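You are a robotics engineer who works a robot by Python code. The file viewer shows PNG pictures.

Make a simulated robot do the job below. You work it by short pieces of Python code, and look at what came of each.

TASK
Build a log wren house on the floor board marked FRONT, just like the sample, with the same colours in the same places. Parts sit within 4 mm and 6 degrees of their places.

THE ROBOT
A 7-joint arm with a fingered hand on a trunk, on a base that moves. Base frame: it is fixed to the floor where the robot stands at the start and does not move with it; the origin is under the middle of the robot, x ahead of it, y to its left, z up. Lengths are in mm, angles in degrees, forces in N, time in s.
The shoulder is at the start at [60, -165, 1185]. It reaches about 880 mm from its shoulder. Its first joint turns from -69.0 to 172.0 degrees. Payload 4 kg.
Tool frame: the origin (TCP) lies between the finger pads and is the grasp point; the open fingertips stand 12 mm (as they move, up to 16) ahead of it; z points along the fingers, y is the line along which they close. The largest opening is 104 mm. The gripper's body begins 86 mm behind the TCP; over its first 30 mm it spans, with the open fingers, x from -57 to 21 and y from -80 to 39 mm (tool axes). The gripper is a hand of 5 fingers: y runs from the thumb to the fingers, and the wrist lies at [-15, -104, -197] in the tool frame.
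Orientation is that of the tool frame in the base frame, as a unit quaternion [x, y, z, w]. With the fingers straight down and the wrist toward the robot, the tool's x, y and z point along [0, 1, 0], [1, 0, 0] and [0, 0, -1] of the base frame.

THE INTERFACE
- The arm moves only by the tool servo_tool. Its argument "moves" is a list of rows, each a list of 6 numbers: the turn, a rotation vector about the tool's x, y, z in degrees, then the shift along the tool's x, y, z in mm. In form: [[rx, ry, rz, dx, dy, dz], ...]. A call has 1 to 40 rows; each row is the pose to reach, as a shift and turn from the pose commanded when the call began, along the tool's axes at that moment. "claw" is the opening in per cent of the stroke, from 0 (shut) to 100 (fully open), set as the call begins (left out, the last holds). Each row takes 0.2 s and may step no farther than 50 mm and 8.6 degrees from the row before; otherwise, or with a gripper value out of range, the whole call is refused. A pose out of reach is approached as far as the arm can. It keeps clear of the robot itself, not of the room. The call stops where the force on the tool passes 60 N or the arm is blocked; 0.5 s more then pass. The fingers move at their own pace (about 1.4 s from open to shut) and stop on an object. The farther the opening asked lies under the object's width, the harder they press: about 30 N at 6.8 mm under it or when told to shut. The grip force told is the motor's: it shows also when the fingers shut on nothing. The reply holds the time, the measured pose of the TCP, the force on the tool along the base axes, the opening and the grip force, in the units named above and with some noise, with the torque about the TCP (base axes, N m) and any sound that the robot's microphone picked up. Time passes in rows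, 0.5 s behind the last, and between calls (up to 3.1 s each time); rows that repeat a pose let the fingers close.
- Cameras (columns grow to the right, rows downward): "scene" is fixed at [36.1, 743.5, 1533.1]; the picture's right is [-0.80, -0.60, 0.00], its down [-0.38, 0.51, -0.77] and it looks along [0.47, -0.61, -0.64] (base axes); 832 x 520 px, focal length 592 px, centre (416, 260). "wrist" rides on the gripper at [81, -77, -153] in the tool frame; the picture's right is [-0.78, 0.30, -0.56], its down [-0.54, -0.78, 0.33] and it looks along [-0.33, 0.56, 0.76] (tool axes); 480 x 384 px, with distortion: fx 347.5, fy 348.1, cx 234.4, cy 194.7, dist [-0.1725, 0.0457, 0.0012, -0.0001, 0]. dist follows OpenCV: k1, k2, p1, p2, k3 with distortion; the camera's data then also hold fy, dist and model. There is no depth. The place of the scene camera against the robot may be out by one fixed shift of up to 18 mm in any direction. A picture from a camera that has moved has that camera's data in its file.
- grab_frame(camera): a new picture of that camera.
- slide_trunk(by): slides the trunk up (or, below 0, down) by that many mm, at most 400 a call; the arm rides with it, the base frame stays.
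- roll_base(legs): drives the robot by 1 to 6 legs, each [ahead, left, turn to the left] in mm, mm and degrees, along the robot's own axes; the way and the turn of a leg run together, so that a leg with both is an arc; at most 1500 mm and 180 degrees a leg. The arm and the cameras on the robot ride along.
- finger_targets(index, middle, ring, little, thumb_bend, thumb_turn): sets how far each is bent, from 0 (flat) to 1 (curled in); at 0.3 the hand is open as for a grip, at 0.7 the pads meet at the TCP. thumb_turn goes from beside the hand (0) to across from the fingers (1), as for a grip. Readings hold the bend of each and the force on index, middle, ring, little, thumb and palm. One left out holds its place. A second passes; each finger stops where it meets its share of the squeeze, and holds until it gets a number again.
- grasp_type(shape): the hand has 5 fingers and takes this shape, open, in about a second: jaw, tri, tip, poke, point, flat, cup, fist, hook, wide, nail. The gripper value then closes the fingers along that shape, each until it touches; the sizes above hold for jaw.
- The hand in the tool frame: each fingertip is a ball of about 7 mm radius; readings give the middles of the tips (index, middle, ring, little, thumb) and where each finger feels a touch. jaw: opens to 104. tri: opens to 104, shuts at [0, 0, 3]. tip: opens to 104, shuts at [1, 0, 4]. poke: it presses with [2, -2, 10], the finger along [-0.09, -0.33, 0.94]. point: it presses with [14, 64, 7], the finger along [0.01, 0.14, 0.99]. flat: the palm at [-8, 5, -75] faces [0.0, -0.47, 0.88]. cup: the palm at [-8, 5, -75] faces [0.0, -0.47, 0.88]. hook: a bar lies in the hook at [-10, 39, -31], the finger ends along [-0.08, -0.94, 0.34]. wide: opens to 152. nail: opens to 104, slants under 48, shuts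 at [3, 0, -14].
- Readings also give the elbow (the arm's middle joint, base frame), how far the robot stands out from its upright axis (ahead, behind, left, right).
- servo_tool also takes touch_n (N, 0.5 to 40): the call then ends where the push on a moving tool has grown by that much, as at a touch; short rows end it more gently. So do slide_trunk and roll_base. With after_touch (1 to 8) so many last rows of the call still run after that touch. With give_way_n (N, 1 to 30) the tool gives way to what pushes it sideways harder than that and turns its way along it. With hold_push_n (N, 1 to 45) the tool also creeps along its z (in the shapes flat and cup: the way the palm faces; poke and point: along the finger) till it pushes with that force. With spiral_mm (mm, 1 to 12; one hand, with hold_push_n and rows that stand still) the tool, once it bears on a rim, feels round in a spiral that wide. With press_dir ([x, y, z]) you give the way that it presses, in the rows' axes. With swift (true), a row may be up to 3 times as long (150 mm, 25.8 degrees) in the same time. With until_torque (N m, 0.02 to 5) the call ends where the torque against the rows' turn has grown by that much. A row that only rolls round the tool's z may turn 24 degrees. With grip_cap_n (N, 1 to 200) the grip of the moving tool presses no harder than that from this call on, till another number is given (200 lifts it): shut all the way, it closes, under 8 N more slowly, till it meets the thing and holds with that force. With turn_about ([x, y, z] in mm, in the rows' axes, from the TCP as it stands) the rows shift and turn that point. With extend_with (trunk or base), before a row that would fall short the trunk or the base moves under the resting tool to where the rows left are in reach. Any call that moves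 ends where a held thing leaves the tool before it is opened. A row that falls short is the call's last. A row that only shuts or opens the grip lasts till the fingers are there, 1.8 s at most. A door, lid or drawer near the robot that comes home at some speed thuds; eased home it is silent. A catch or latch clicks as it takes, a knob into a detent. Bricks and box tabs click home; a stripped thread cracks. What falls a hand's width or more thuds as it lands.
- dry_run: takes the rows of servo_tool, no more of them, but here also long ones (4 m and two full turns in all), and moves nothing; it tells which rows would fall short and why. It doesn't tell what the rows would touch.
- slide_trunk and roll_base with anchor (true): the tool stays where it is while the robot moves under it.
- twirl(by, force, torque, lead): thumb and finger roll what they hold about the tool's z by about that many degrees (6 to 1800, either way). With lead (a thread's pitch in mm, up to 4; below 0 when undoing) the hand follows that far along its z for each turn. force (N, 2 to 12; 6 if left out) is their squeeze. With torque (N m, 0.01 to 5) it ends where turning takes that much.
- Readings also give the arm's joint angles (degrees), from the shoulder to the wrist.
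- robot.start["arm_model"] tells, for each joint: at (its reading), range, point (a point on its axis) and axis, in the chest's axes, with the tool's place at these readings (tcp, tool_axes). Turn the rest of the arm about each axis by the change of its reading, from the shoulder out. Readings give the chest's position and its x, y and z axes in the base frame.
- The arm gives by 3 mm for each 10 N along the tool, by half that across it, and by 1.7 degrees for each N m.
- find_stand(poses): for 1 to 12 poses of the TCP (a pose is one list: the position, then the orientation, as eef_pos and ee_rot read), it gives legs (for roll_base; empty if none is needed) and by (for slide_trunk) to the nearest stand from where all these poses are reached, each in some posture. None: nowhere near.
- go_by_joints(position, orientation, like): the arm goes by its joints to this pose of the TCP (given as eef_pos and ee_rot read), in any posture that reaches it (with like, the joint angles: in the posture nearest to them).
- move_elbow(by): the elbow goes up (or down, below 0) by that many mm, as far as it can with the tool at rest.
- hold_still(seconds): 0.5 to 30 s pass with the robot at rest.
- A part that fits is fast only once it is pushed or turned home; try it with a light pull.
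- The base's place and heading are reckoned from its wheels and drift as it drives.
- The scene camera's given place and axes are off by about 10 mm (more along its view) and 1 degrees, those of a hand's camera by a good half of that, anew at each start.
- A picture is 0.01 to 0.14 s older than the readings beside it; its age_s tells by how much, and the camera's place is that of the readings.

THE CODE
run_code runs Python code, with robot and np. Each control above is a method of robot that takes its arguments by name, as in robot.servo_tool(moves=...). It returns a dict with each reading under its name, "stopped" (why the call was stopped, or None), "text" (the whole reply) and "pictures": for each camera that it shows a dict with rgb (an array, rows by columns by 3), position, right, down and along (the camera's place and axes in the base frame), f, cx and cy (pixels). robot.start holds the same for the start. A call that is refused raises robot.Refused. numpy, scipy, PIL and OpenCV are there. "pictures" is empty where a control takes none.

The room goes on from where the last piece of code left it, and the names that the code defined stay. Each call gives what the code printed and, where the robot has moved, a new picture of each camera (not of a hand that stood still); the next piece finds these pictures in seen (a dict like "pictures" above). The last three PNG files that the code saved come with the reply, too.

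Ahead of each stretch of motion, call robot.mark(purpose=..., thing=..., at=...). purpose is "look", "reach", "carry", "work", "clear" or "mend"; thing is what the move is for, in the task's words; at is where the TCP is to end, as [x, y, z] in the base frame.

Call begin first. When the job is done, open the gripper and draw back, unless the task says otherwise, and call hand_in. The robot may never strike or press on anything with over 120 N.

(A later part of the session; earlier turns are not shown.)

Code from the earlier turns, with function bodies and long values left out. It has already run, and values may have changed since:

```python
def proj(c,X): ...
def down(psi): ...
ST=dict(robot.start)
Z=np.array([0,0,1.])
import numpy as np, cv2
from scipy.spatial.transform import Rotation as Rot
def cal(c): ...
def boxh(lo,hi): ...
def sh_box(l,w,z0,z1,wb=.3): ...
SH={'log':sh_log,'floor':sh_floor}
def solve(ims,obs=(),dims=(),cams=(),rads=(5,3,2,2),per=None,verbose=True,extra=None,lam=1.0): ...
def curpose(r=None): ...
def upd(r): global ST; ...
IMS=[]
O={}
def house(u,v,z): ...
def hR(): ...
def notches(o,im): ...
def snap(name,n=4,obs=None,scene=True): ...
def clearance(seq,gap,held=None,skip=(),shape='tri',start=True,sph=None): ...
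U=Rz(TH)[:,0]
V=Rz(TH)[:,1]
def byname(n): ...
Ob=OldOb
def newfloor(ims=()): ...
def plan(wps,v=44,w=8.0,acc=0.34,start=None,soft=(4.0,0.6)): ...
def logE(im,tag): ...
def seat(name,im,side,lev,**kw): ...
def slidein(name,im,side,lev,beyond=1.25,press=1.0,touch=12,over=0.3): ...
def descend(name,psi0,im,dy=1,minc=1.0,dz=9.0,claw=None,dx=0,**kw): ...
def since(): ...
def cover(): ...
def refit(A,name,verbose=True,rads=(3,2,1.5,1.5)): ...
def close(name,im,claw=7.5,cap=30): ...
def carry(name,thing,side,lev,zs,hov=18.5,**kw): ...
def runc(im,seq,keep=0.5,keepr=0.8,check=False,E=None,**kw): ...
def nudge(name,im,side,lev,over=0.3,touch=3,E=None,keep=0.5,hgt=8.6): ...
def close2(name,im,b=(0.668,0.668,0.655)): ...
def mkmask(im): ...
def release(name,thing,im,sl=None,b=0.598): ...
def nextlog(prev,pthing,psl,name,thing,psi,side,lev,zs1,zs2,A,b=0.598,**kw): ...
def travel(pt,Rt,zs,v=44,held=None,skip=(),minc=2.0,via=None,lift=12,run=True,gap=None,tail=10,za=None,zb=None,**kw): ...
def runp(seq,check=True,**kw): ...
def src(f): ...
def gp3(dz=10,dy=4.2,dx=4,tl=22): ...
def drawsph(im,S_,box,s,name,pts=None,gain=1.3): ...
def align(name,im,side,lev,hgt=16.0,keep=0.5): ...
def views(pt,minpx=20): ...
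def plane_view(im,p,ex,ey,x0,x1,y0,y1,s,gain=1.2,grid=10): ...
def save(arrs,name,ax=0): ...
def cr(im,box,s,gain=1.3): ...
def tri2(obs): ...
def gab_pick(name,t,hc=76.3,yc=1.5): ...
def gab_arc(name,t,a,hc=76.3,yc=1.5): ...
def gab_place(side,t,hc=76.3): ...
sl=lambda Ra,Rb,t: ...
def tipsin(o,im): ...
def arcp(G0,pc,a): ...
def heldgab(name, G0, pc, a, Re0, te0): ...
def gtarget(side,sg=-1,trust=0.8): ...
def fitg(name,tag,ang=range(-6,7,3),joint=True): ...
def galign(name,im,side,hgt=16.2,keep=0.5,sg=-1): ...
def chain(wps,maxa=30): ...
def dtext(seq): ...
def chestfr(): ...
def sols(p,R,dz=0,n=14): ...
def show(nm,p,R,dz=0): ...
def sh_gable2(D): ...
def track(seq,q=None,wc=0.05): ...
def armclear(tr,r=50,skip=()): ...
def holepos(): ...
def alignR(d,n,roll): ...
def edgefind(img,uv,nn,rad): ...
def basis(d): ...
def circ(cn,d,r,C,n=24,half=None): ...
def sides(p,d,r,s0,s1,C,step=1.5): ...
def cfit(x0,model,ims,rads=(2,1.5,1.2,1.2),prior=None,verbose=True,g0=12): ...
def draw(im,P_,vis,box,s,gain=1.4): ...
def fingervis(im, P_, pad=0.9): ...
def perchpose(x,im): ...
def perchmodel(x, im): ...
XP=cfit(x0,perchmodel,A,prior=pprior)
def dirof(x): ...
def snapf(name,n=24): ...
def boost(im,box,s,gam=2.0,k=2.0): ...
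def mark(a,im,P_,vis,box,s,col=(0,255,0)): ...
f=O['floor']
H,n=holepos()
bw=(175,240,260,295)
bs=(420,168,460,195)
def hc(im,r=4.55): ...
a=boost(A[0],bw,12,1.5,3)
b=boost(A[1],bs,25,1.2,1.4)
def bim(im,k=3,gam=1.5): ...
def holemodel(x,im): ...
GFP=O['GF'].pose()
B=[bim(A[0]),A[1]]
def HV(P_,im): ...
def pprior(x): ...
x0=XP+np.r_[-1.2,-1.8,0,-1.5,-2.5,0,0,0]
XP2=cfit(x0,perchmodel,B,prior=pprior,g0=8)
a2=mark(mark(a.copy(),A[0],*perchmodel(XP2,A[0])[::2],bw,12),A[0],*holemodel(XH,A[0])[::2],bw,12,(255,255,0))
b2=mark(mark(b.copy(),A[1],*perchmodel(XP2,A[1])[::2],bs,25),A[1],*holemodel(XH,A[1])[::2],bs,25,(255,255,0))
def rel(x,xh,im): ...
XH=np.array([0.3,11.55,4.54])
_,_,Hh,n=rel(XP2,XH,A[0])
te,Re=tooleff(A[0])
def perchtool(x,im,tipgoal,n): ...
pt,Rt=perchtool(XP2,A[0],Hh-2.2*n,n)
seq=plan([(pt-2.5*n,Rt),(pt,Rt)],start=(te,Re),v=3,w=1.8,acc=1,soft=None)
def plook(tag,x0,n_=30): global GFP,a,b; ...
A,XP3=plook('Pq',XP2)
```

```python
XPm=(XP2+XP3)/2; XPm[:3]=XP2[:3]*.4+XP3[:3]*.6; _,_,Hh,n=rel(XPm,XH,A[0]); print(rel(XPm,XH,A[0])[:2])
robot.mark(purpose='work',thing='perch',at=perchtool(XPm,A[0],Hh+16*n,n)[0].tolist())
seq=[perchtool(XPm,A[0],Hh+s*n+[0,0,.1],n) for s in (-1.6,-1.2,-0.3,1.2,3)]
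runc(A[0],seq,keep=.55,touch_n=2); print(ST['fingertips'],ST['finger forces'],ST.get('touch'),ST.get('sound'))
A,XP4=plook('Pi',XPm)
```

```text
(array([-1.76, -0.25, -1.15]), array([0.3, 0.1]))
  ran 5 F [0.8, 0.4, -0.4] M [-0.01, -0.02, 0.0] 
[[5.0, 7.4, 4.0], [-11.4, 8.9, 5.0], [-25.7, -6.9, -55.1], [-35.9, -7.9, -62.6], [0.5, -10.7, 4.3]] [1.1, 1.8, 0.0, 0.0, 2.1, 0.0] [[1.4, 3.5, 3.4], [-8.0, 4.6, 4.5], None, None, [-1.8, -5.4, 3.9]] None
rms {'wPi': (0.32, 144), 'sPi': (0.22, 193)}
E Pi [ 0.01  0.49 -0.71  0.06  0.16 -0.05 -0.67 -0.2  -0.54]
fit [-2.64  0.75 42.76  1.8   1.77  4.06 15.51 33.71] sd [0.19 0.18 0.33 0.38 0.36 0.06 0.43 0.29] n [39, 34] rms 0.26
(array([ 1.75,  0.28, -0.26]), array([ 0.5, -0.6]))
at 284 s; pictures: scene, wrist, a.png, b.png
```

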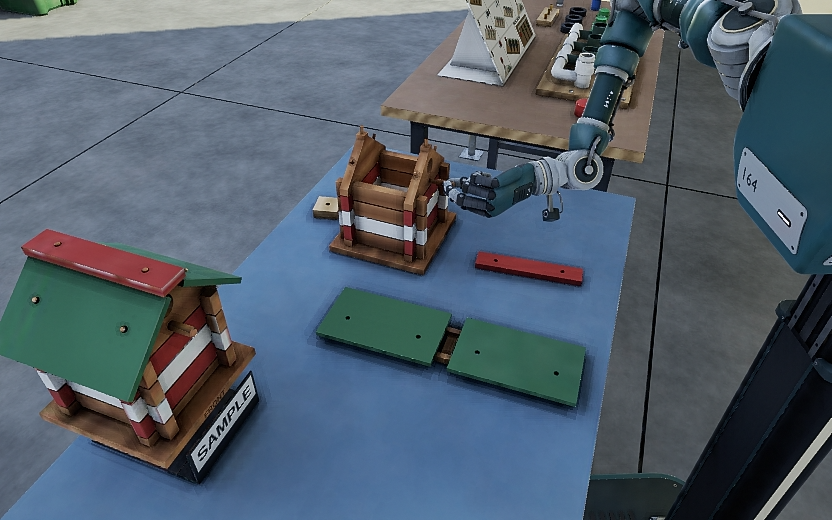

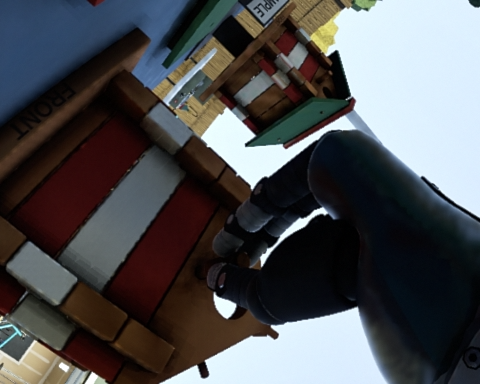

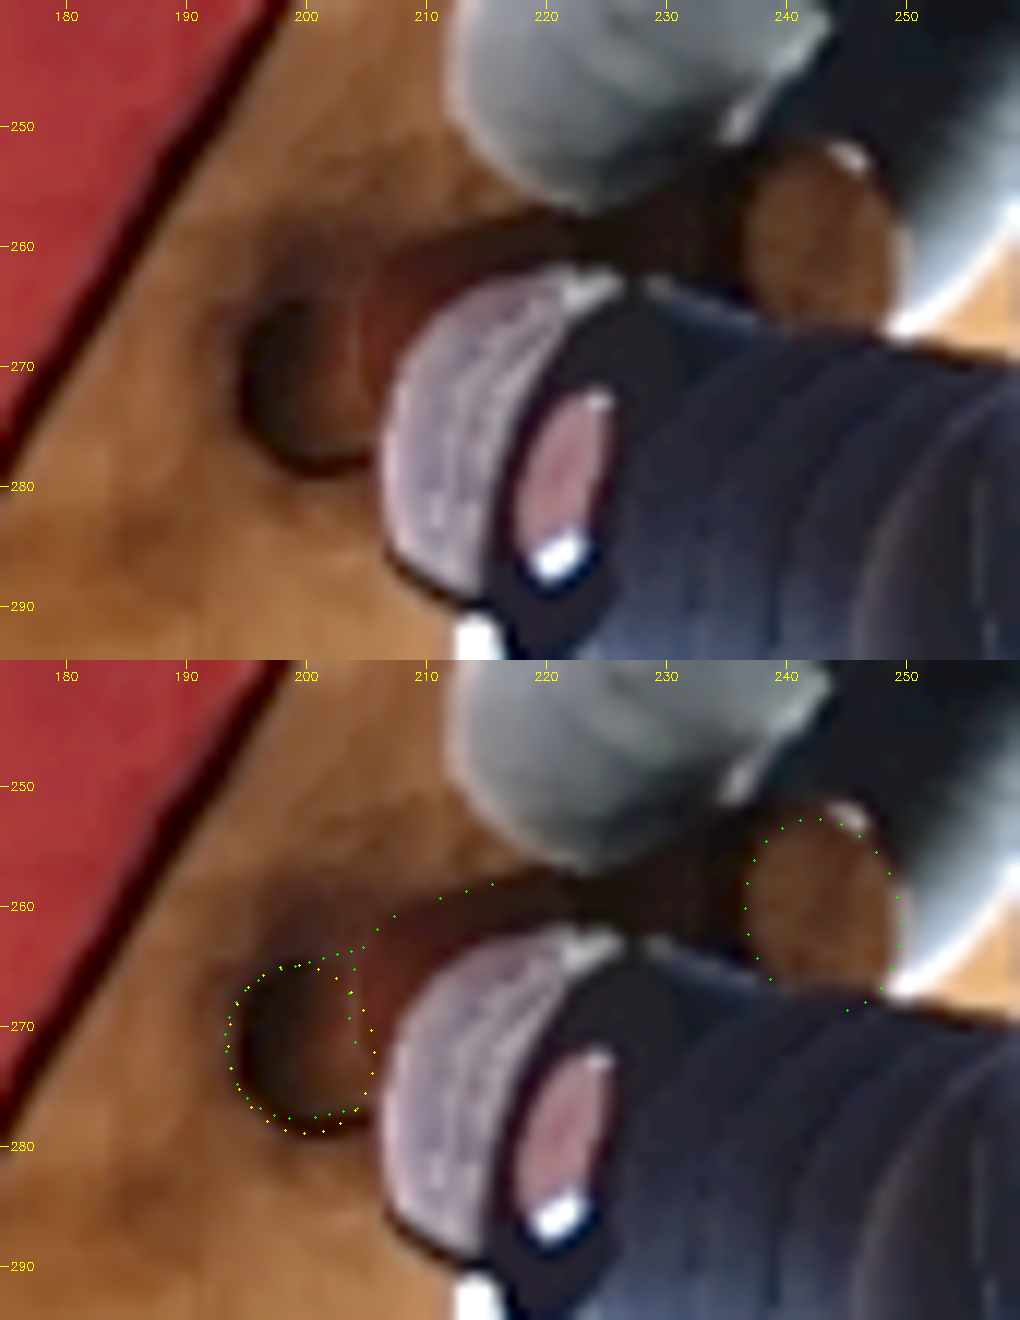

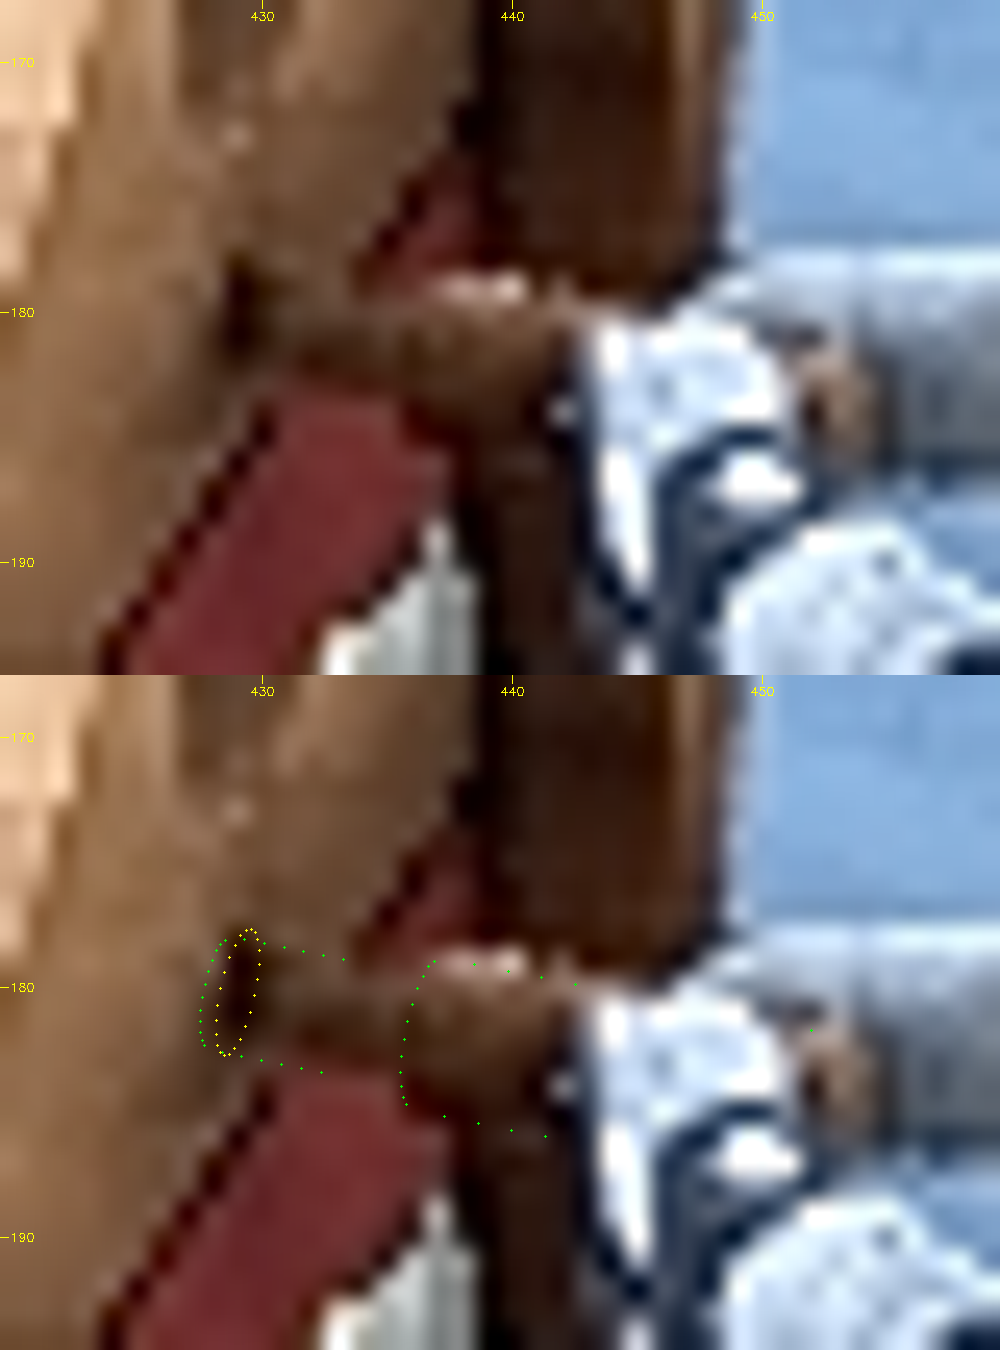

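```python
print(rel(XPm,XH,A[0])[:2])
seq=[perchtool(XPm,A[0],Hh+s*n,n) for s in (4,7,10,13,15,16.2,17.0)]
runc(A[0],seq,keep=.6,touch_n=2); print(ST['fingertips'],ST['finger forces'],ST.get('touch'),ST.get('sound'),ST['text'][:200])
f=O['floor']; fp=f.p.copy(); A=snap('Ph',n=24); solve(A,[],rads=(3,2,1.5),per=(0.8,0.002)); logE(A[0],'Ph'); print(rel(XPm,XH,A[0])[:2])
a=boost(A[0],bw,12,1.5,3); b=boost(A[1],bs,25,1.2,1.4)
a2=mark(mark(a.copy(),A[0],*perchmodel(XPm,A[0])[::2],bw,12),A[0],holemodel(XH,A[0])[0],np.ones(24),bw,12,(255,255,0)); b2=mark(mark(b.copy(),A[1],*perchmodel(XPm,A[1])[::2],bs,25),A[1],holemodel(XH,A[1])[0],np.ones(24),bs,25,(255,255,0))
save([a,a2],'a.png'); save([b,b2],'b.png')
```

```text
(array([2.39, 0.65, 0.2 ]), array([ 0.2, -0.1]))
  ran 7 F [0.4, 0.6, -0.5] M [0.02, 0.01, 0.03] 
[[5.0, 7.4, 4.0], [-11.4, 8.9, 5.0], [-25.7, -6.9, -55.1], [-35.9, -7.9, -62.6], [0.5, -10.7, 4.3]] [1.0, 1.9, 0.0, 0.1, 2.1, 0.0] [[0.7, 2.2, 4.2], [-7.4, 5.3, 5.2], None, None, [-2.0, -5.0, 3.7]] None clock: 285.3
eef_pos: [550.9, 5.7, 953.5]
ee_rot: [-0.14, 0.684, 0.045, 0.714]
ft_force: [0.4, 0.6, -0.5]
moment: [0.02, 0.01, 0.03]
finger_gap: 4.0
finger_force: 2.4
shape: fingers
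bend: [0.7, 0.68, 
rms {'wPh': (0.35, 100), 'sPh': (0.21, 195)}
E Ph [ 0.21  0.91 -1.15  0.09  0.1  -0.24  1.17  0.98 -1.89]
(array([16.92,  0.31, -0.48]), array([-0.2,  0.1]))
at 285 s; pictures: scene, wrist, a.png, b.png
```

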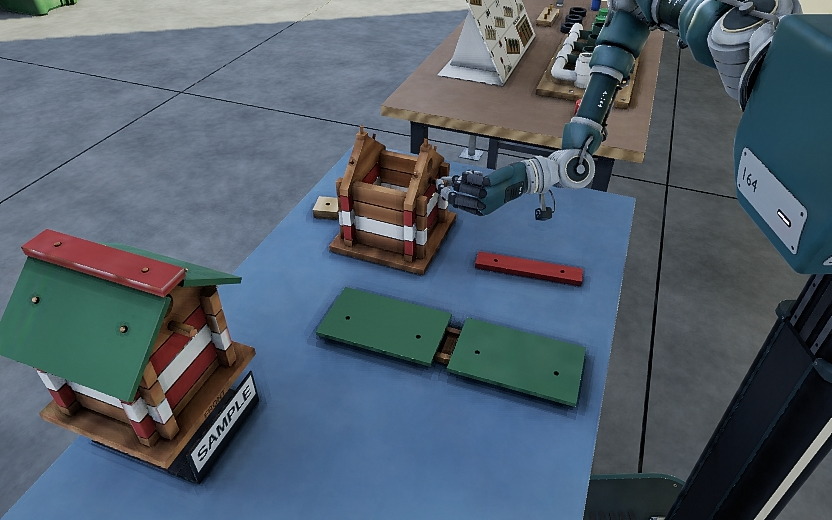

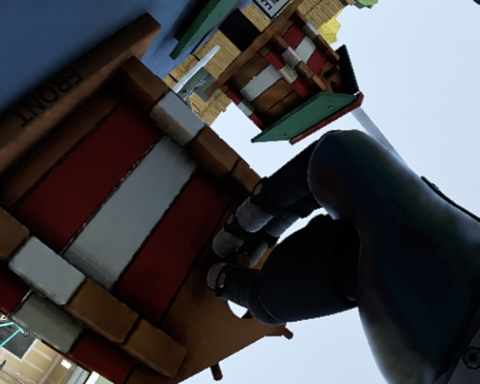

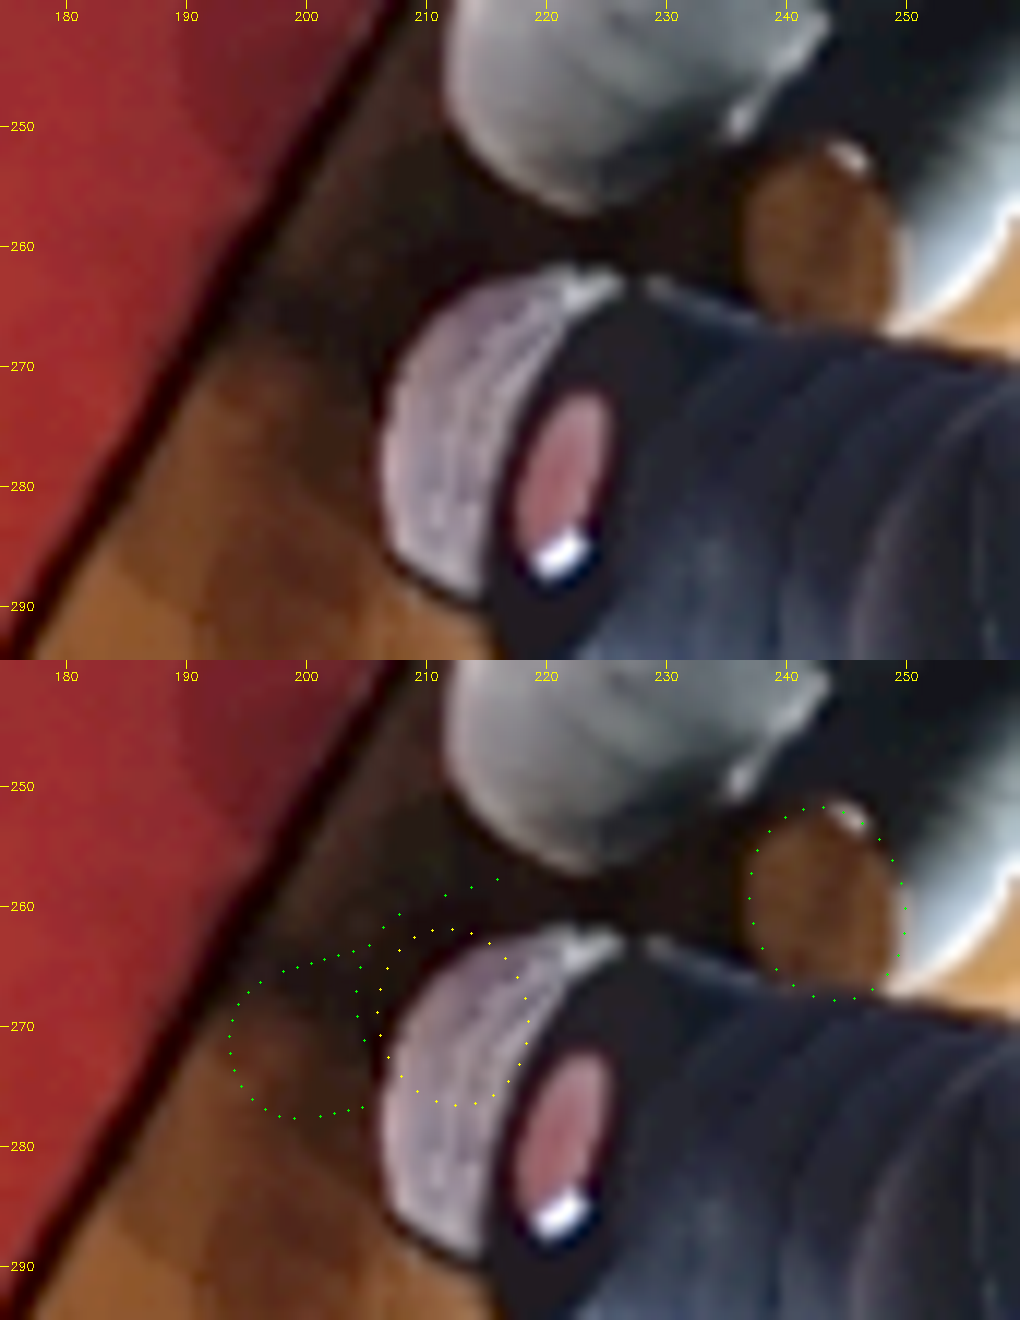

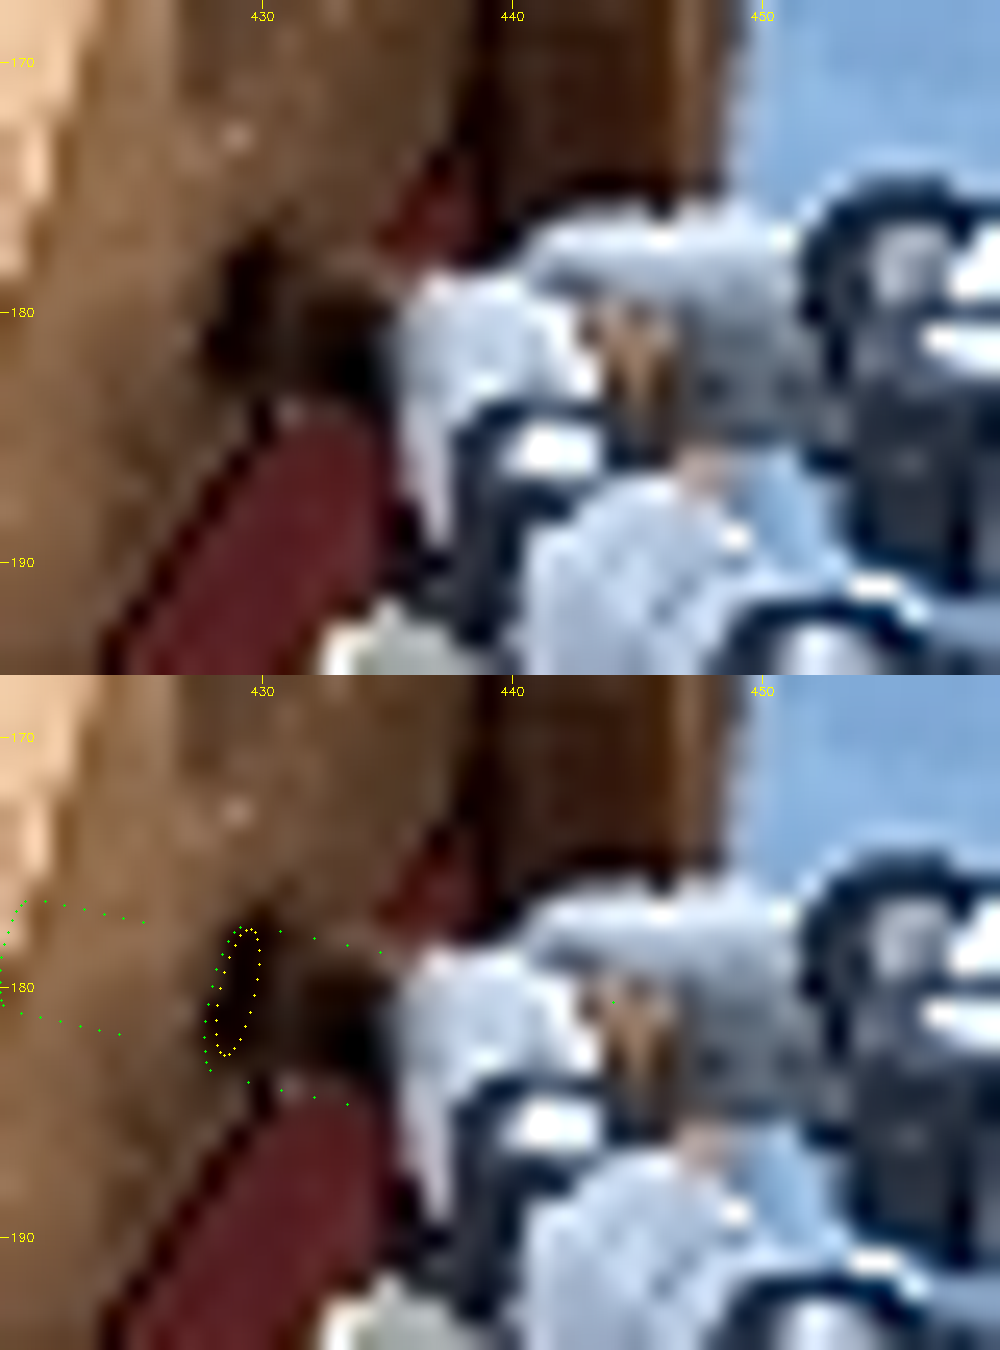

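```python
te,Re=tooleff(A[0]); rows=[[0,0,0]+(Re.T@(n*s)).tolist() for s in (.5,1.0,1.5,2.0,2.0,2.0)]
upd(robot.servo_tool(moves=rows,touch_n=1.8)); print(ST['stopped'],ST['ft_force'],ST.get('mean force'),ST['fingertips'],ST['finger forces'],ST.get('touch'))
f=newfloor(); A=snap('Ph2',n=24); solve(A,[],rads=(3,2,1.5),per=(0.8,0.002)); logE(A[0],'Ph2'); print(rel(XPm,XH,A[0])[:2])
a=boost(A[0],bw,12,1.5,3); b=boost(A[1],bs,25,1.2,1.4)
a2=mark(mark(a.copy(),A[0],*perchmodel(XPm,A[0])[::2],bw,12),A[0],holemodel(XH,A[0])[0],np.ones(24),bw,12,(255,255,0))
save([a2,b],'a.png')
```

```text
None [-1.2, 0.5, -0.4] [-1.11, -0.15, 0.36] [[5.0, 7.4, 4.0], [-11.4, 8.9, 5.0], [-25.7, -6.9, -55.1], [-35.9, -7.9, -62.6], [0.5, -10.7, 4.3]] [1.0, 2.0, 0.1, 0.0, 2.1, 0.0] [[0.6, 3.7, 4.7], [-9.0, 4.0, 5.1], None, None, [-2.0, -5.0, 3.9]]
rms {'wPh2': (0.33, 108), 'sPh2': (0.24, 186)}
E Ph2 [-1.06  0.73 -1.14  0.    0.1  -0.37 -1.22  0.27 -0.72]
(array([17.62, -0.02, -0.5 ]), array([-0.3,  0.1]))
at 287 s; pictures: scene, wrist, a.png
```

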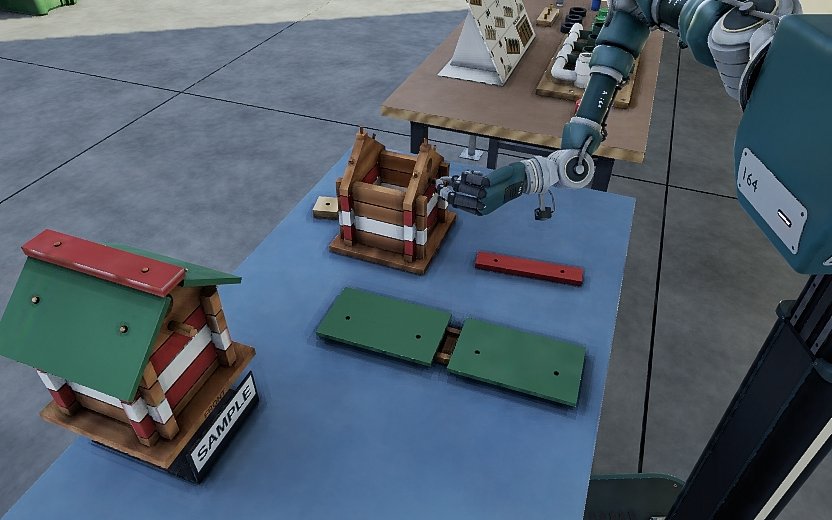

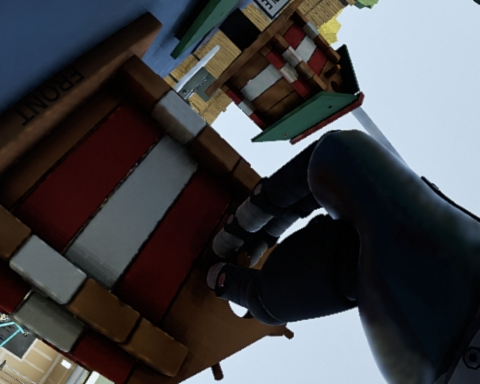

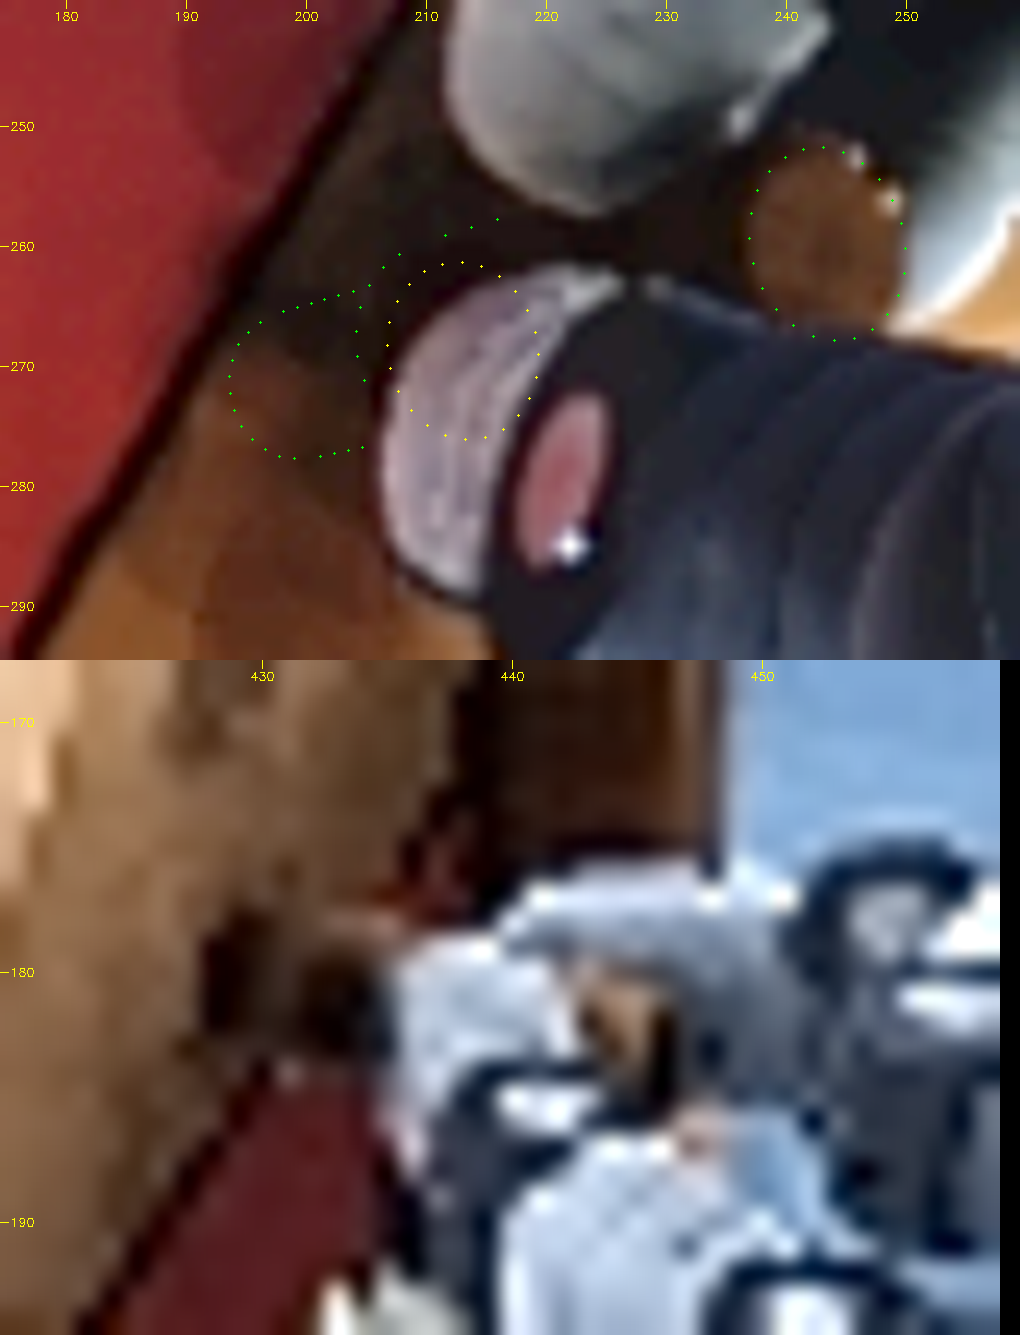

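```python
robot.mark(purpose='clear',thing='perch',at=(curpose()[0]-n*40).tolist())
upd(robot.finger_targets(index=0.6,middle=0.6,thumb_bend=0.6)); print(ST['fingertips'],ST['finger forces'],ST['bend'],ST['ft_force'],ST.get('sound'))
f=O['floor']; A=snap('Pr',n=24); solve(A,[O['GF'],f],rads=(3,2,1.5),per=(0.8,0.002)); a_,b_,n_=notches(O['GF'],None); print(a_.round(1),b_.round(1),np.degrees(n_[:2]).round(1),f.p)
a=boost(A[0],(150,215,280,320),7,1.5,3); b=boost(A[1],(410,135,480,205),13,1.2,1.4)
save([a,b],'a.png')
```

```text
[[5.6, 13.0, 4.3], [-10.9, 19.0, 5.6], [-25.7, -6.9, -55.1], [-35.9, -7.9, -62.6], [-1.2, -20.7, 3.2]] [0.1, 0.1, 0.0, 0.1, 0.1, 0.0] [0.65, 0.61, 0.95, 0.96, 0.62, 1.0] [0.0, 0.4, -0.4] None
rms {'wPr': (0.3, 114), 'sPr': (0.2, 196)}
[-59.3 -60.  113.6] [-59.2  60.  113.7] [ 0.1 -0. ] [639.9   33.26   0.  ]
at 288 s; pictures: scene, wrist, a.png
```

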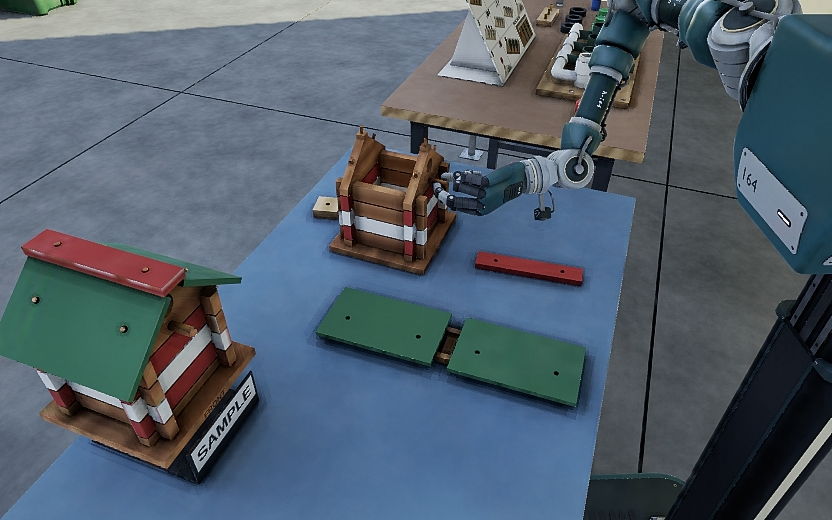

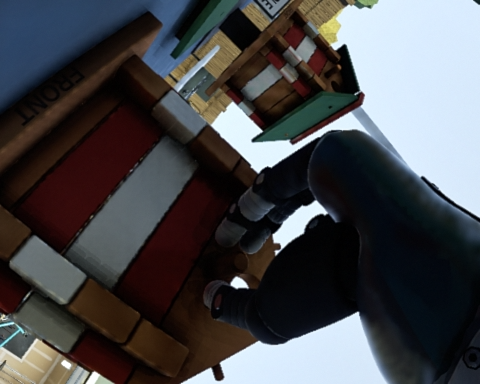

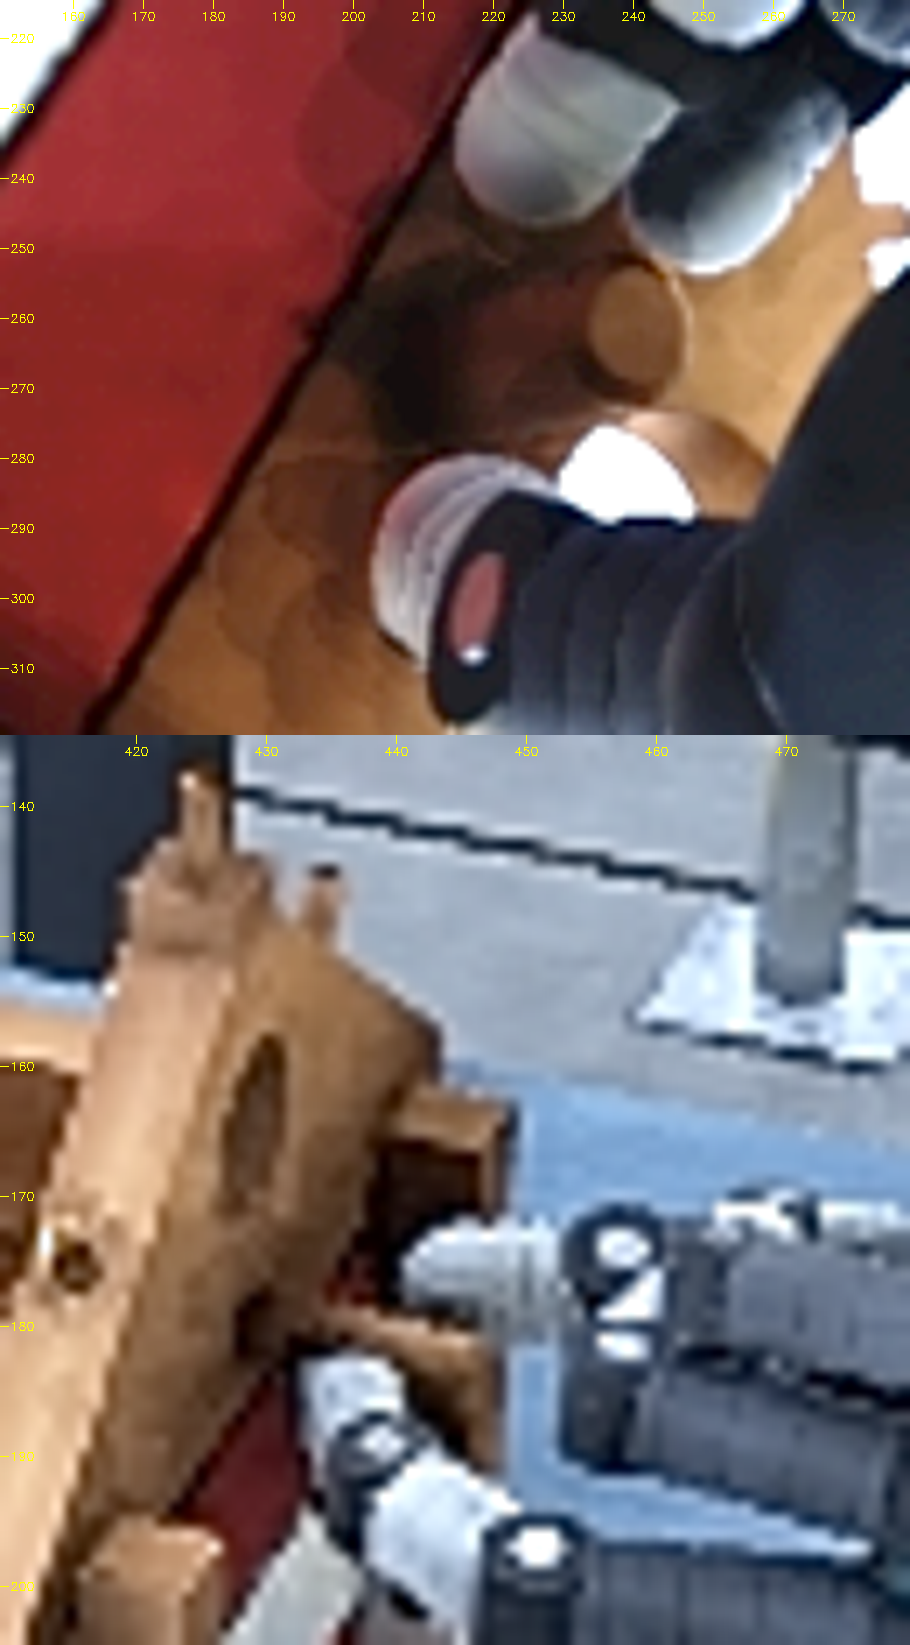

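```python
L=IMS
for k in ('G1','G2','cap'):
    p,R=O[k].pose(); print(k,p,O[k].yaw(),[views(p+s*60*R[:,0])[:5] for s in(-1,1)])
p,R=O['G1'].pose(); a=plane_view(byname('wGFd'),p,R[:,0],R[:,1],-130,110,-70,70,5)
p,R=O['G2'].pose(); b=plane_view(A[1],p,R[:,0],R[:,1],-110,130,-70,70,5)
p,R=O['cap'].pose(); c=plane_view(byname('wGFs'),p,R[:,0],R[:,1],-110,130,-30,30,5)
save([a,b,c],'a.png')
```

```text
G1 [489.96 244.57 839.21] 17.994668888439456 [[(344, 'wW3p', 89, 22), (348, 'wW3p', 100, 20), (359, 'wW3p', 133, 28), (364, 'wB2d', 125, 34), (364, 'wB2r', 125, 34)], [(329, 'wB6r', 257, 72), (330, 'wB6d', 257, 72), (335, 'wB6p', 236, 81), (342, 'wW3d', 215, 83), (342, 'wW3r', 228, 84)]]
G2 [285.13 177.91 839.21] 18.050691254857714 [[(235, 'wB6c', 186, 89), (236, 'wB6g', 185, 90), (260, 'wB6a', 172, 113), (264, 'wW4g', 165, 32), (265, 'wW4c', 166, 31)], [(283, 'wW4c', 290, 130), (283, 'wW4g', 290, 130), (301, 'wW4a', 267, 145), (308, 'wR4c', 289, 88), (308, 'wR4g', 290, 88)]]
cap [380.64 -30.56 831.04] 22.825605114220398 [[(265, 'wR2a', 227, 192), (292, 'wGFc', 290, 108), (292, 'wGFc2', 290, 108), (292, 'wGFc3', 289, 108), (292, 'wGFc4', 289, 108)], [(171, 'wB3g', 34, 319), (325, 'wR2c', 279, 69), (326, 'wR2g', 279, 69), (328, 'W2', 25, 307), (344, 'wR2a', 253, 89)]]
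at 288 s; pictures: a.png
```

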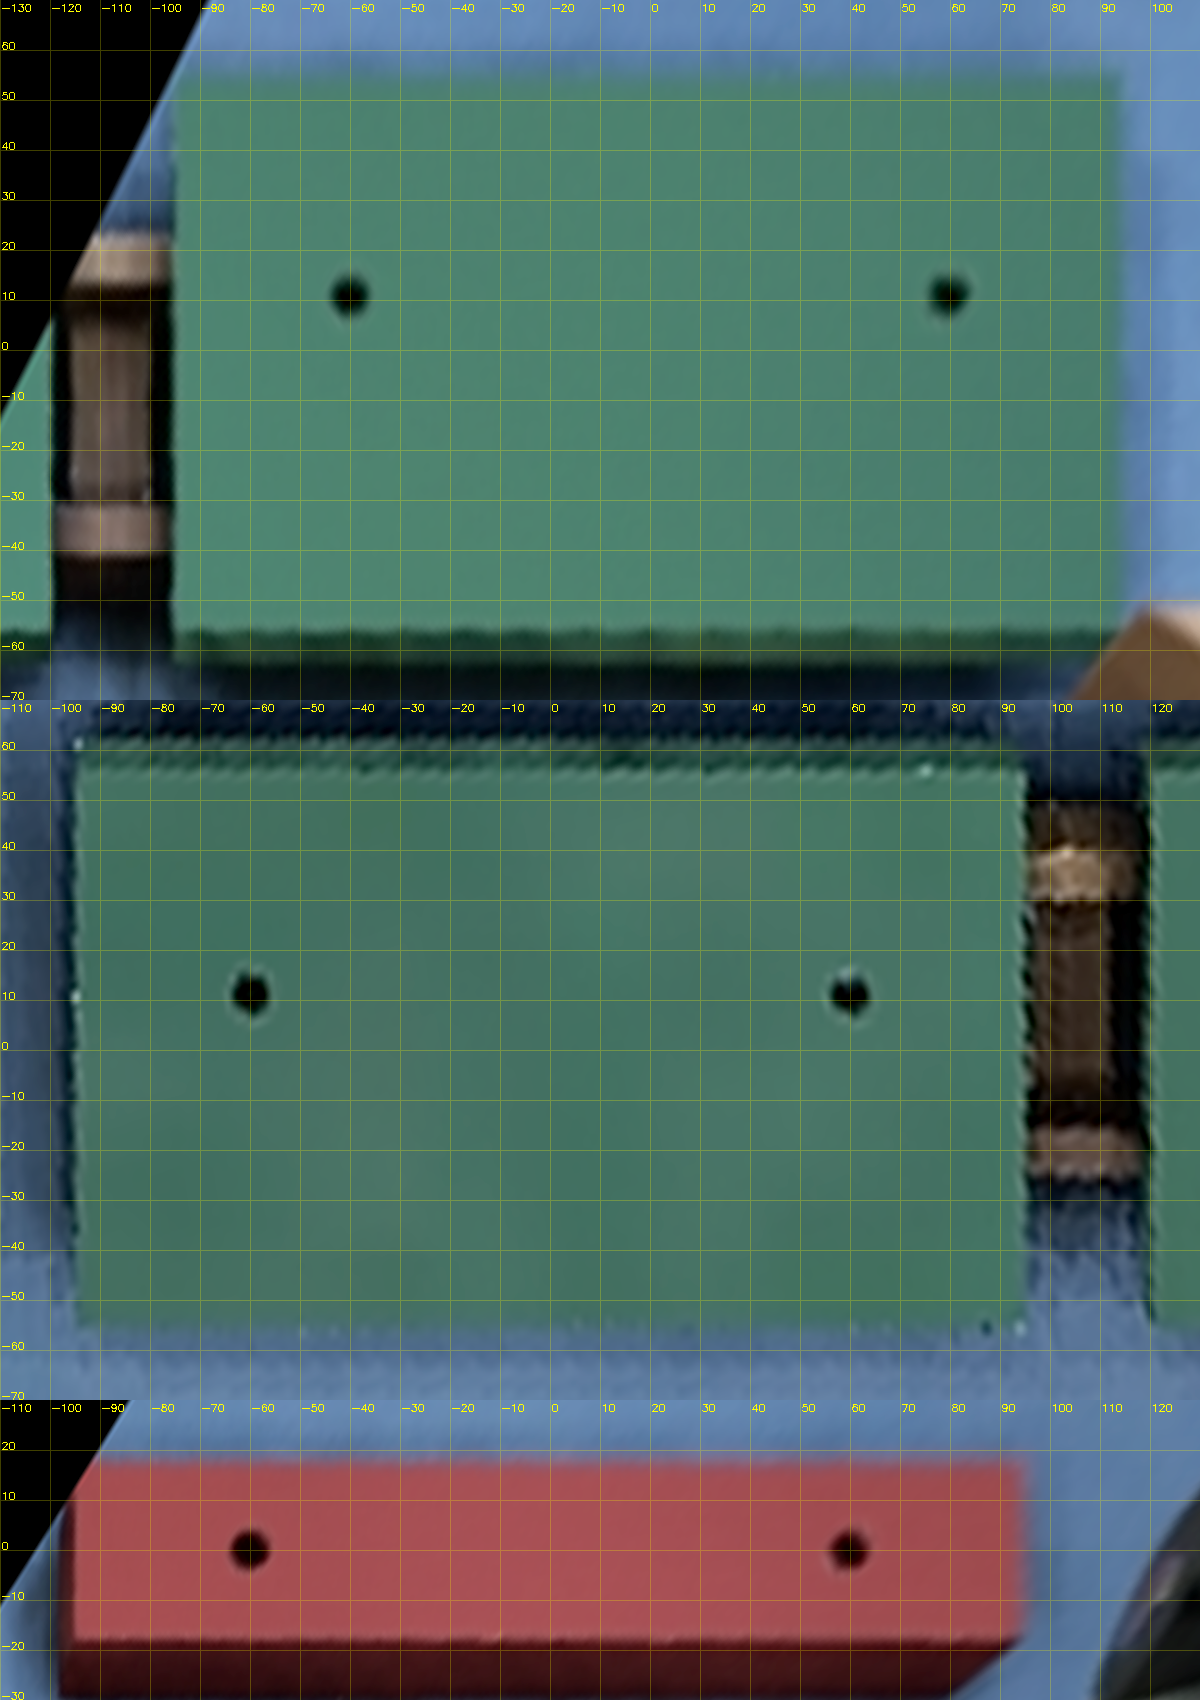

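```python
cp,cR=chestfr(); SLP=37.8
def RU(a): return Rot.from_rotvec(hR()[:,0]*a,degrees=True).as_matrix()
def roofc(sg): 
    c,s=np.cos(np.radians(SLP)),np.sin(np.radians(SLP)); d=57; return house(0,sg*(8+d*c+4*s),113.4+72-d*s+4*c)
PO={'A G1':(O['G1'].pose()[0]-4*Z,down(108)),'A G2':(O['G2'].pose()[0]-4*Z,down(108)),'B G1':(O['G1'].pose()[0]-4*Z,down(-72)),'B G2':(O['G2'].pose()[0]-4*Z,down(-72)),
 'right A':(roofc(-1),RU(SLP)@down(106.3)),'left B':(roofc(1),RU(-SLP)@down(106.3)),'left A':(roofc(1),RU(-SLP)@down(-73.7))}
for k,(p,R) in PO.items():
    for dz in (0,150): show(k,p,R,dz)
print(ST['joint angles'])
```

```text
A G1 0 57 [43, 45, -59, 87, 83, -53, -43] el[435, -150, 1082] | 46 [29, 34, -33, 87, 69, -69, -47] el[385, -132, 1016] | 35 [59, 49, -84, 87, -84, 41, 137] el[465, -144, 1139]
A G1 150 57 [41, 34, -71, 61, -82, 39, 113] el[413, -99, 1193] | 54 [33, 31, -54, 61, 85, -47, -66] el[387, -101, 1165] | 46 [25, 23, -31, 61, -112, 58, 110] el[344, -87, 1129]
A G2 0 18 [28, 54, -67, 126, 48, -48, -4] el[402, -227, 1075] | 18 [57, 56, -101, 126, 41, -35, 15] el[456, -190, 1145] | 18 [-2, 35, -29, 126, 46, -70, -27] el[276, -227, 975]
A G2 150 43 [17, 44, -68, 101, 46, -32, -19] el[358, -207, 1166] | 43 [37, 46, -94, 101, 36, -23, 5] el[413, -172, 1208] | 37 [-12, 14, -16, 101, 41, -62, -59] el[161, -183, 1083]
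B G1 0 19 [80, 16, -115, 69, -98, 96, -11] el[449, 61, 1191] | 6 [69, 18, -96, 69, 66, -107, 166] el[444, 37, 1140] | 1 [31, -19, 2, 69, -53, -114, 106] el[221, 111, 994]
B G1 150 26 [58, 3, -108, 35, -113, 87, -24] el[371, 93, 1225] | 18 [43, 1, -56, 35, 17, -97, 145] el[331, 72, 1170] | 15 [36, -8, -19, 35, -22, -97, 133] el[283, 88, 1151]
B G2 0 21 [80, 12, -121, 104, -91, 94, 28] el[439, 80, 1192]
B G2 150 23 [57, 9, -117, 80, -111, 92, 17] el[390, 58, 1217] | 5 [-3, -18, -17, 80, -47, -107, 128] el[82, -1, 1088] | 1 [-4, -22, -13, 80, 128, 104, -54] el[66, 10, 1095]
right A 0 29 [55, 72, -75, 49, -10, 86, 69] el[433, -267, 1193] | 27 [39, 69, -47, 49, -24, 88, 75] el[424, -269, 1164] | 16 [26, 54, 2, 49, 120, -99, -92] el[408, -234, 1089]
right A 150 
left B 0 31 [87, 54, -95, 82, -91, 83, 141] el[485, -157, 1248] | 28 [81, 54, -86, 82, 85, -87, -40] el[483, -158, 1229] | 5 [-60, 142, 26, 82, -55, 55, 132] el[470, -90, 1381]
left B 150 39 [60, 47, -76, 71, 73, -76, -44] el[467, -136, 1292] | 35 [66, 48, -87, 71, -101, 71, 137] el[475, -133, 1314] | 25 [42, 40, -41, 71, -128, 90, 129] el[431, -126, 1220]
left A 0 9 [41, -14, 17, 67, -100, -106, 80] el[281, 116, 1021] | 2 [44, -21, 30, 67, 69, 98, -98] el[262, 147, 1041]
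left A 150 11 [43, -12, 31, 38, 79, 100, -72] el[296, 111, 1176] | 9 [40, -7, 12, 38, -83, -106, 108] el[310, 87, 1165] | 4 [50, -19, 61, 38, 51, 91, -67] el[289, 146, 1206]
[53.9, 87.3, -117.3, 119.2, -83.8, -58.5, 52.1]
at 288 s; pictures: none, as the robot has not moved
```

```python
def sh_perch(D):
    s=sh_box(1,1,0,1); return s[0],s[1],s[2]*0,[boxh([-103,-6,119],[-66,6,132])]
SH['perch']=sh_perch; o=Ob('perch','perch',np.zeros(3),np.eye(3)); o.inh=True; o.fit=False; O['perch']=o
O['holder'].p=O['holder'].p+np.array([-3,-1.5,0])
p0,R0=curpose(); pg,Rg=PO['A G1']; ph=pg+[0,0,42]
w=[(p0-20*n,R0),(p0-50*n+15*V,R0),(p0-55*n+130*V+[0,0,30],sl(R0,Rg,.5)),(pg+[0,0,115]-15*U,Rg),(ph,Rg)]
seq=plan(w,start=(p0,R0),soft=(6,.7),acc=.3); tr=track(seq)
print(len(seq),clearance(seq,22),armclear(tr,48),[t[0].round().astype(int).tolist() for t in tr[::3]],dtext(seq))
pr,Rr=PO['right A']; nr=-Rr[:,2]
leg=chain([(pg,Rg)])[-1:]+[(pg+[0,0,120],Rg),(house(-20,120,270),Rg),(house(0,-40,280),sl(Rg,Rr,.5)),(pr+60*nr,Rr),(pr,Rr)]
print(dtext(seq[::2]+leg))
pb,Rb=PO['B G2']; pl,Rl=PO['left B']; nl=-Rl[:,2]
leg2=[(pr+60*nr,Rr),(house(-120,-20,260),down(90)),(house(-220,150,170),down(40)),(pb+[0,0,100],down(-20)),(pb+[0,0,40],Rb),(pb,Rb),(pb+[0,0,80],Rb),(pb+[0,0,140]+60*U,down(-10)),(house(-100,200,210),down(55)),(pl+90*nl,Rl),(pl,Rl)]
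print(dtext(seq[::3]+leg+leg2))
```

```text
16 {'perch': (4.6, np.float64(0.2), 5), 'R3': (17.3, np.float64(0.2), 0), 'GF': (17.7, np.float64(0.2), 0), 'B5': (26.0, np.float64(0.2), 7)} (41.4, 'GF', 15) [[50, 88, -115, 120, -85, -60, 52], [47, 90, -106, 136, -61, -49, 38], [56, 86, -91, 141, -1, -38, 11], [67, 73, -86, 129, 52, -42, -11], [69, 57, -85, 103, 89, -45, -30], [63, 51, -83, 91, 95, -45, -39]] every row is in reach
every row is in reach
would fall short: row 15, 16, 17, 18, 19, 20 (row 15: joint 4 at its end (1 is at the shoulder); short by 71.0 mm and 18.0 degrees; another posture of the arm reaches the last pose; with extend_with the robot looks for a place from which the rows are in reach)
at 288 s; pictures: scene, wrist
```

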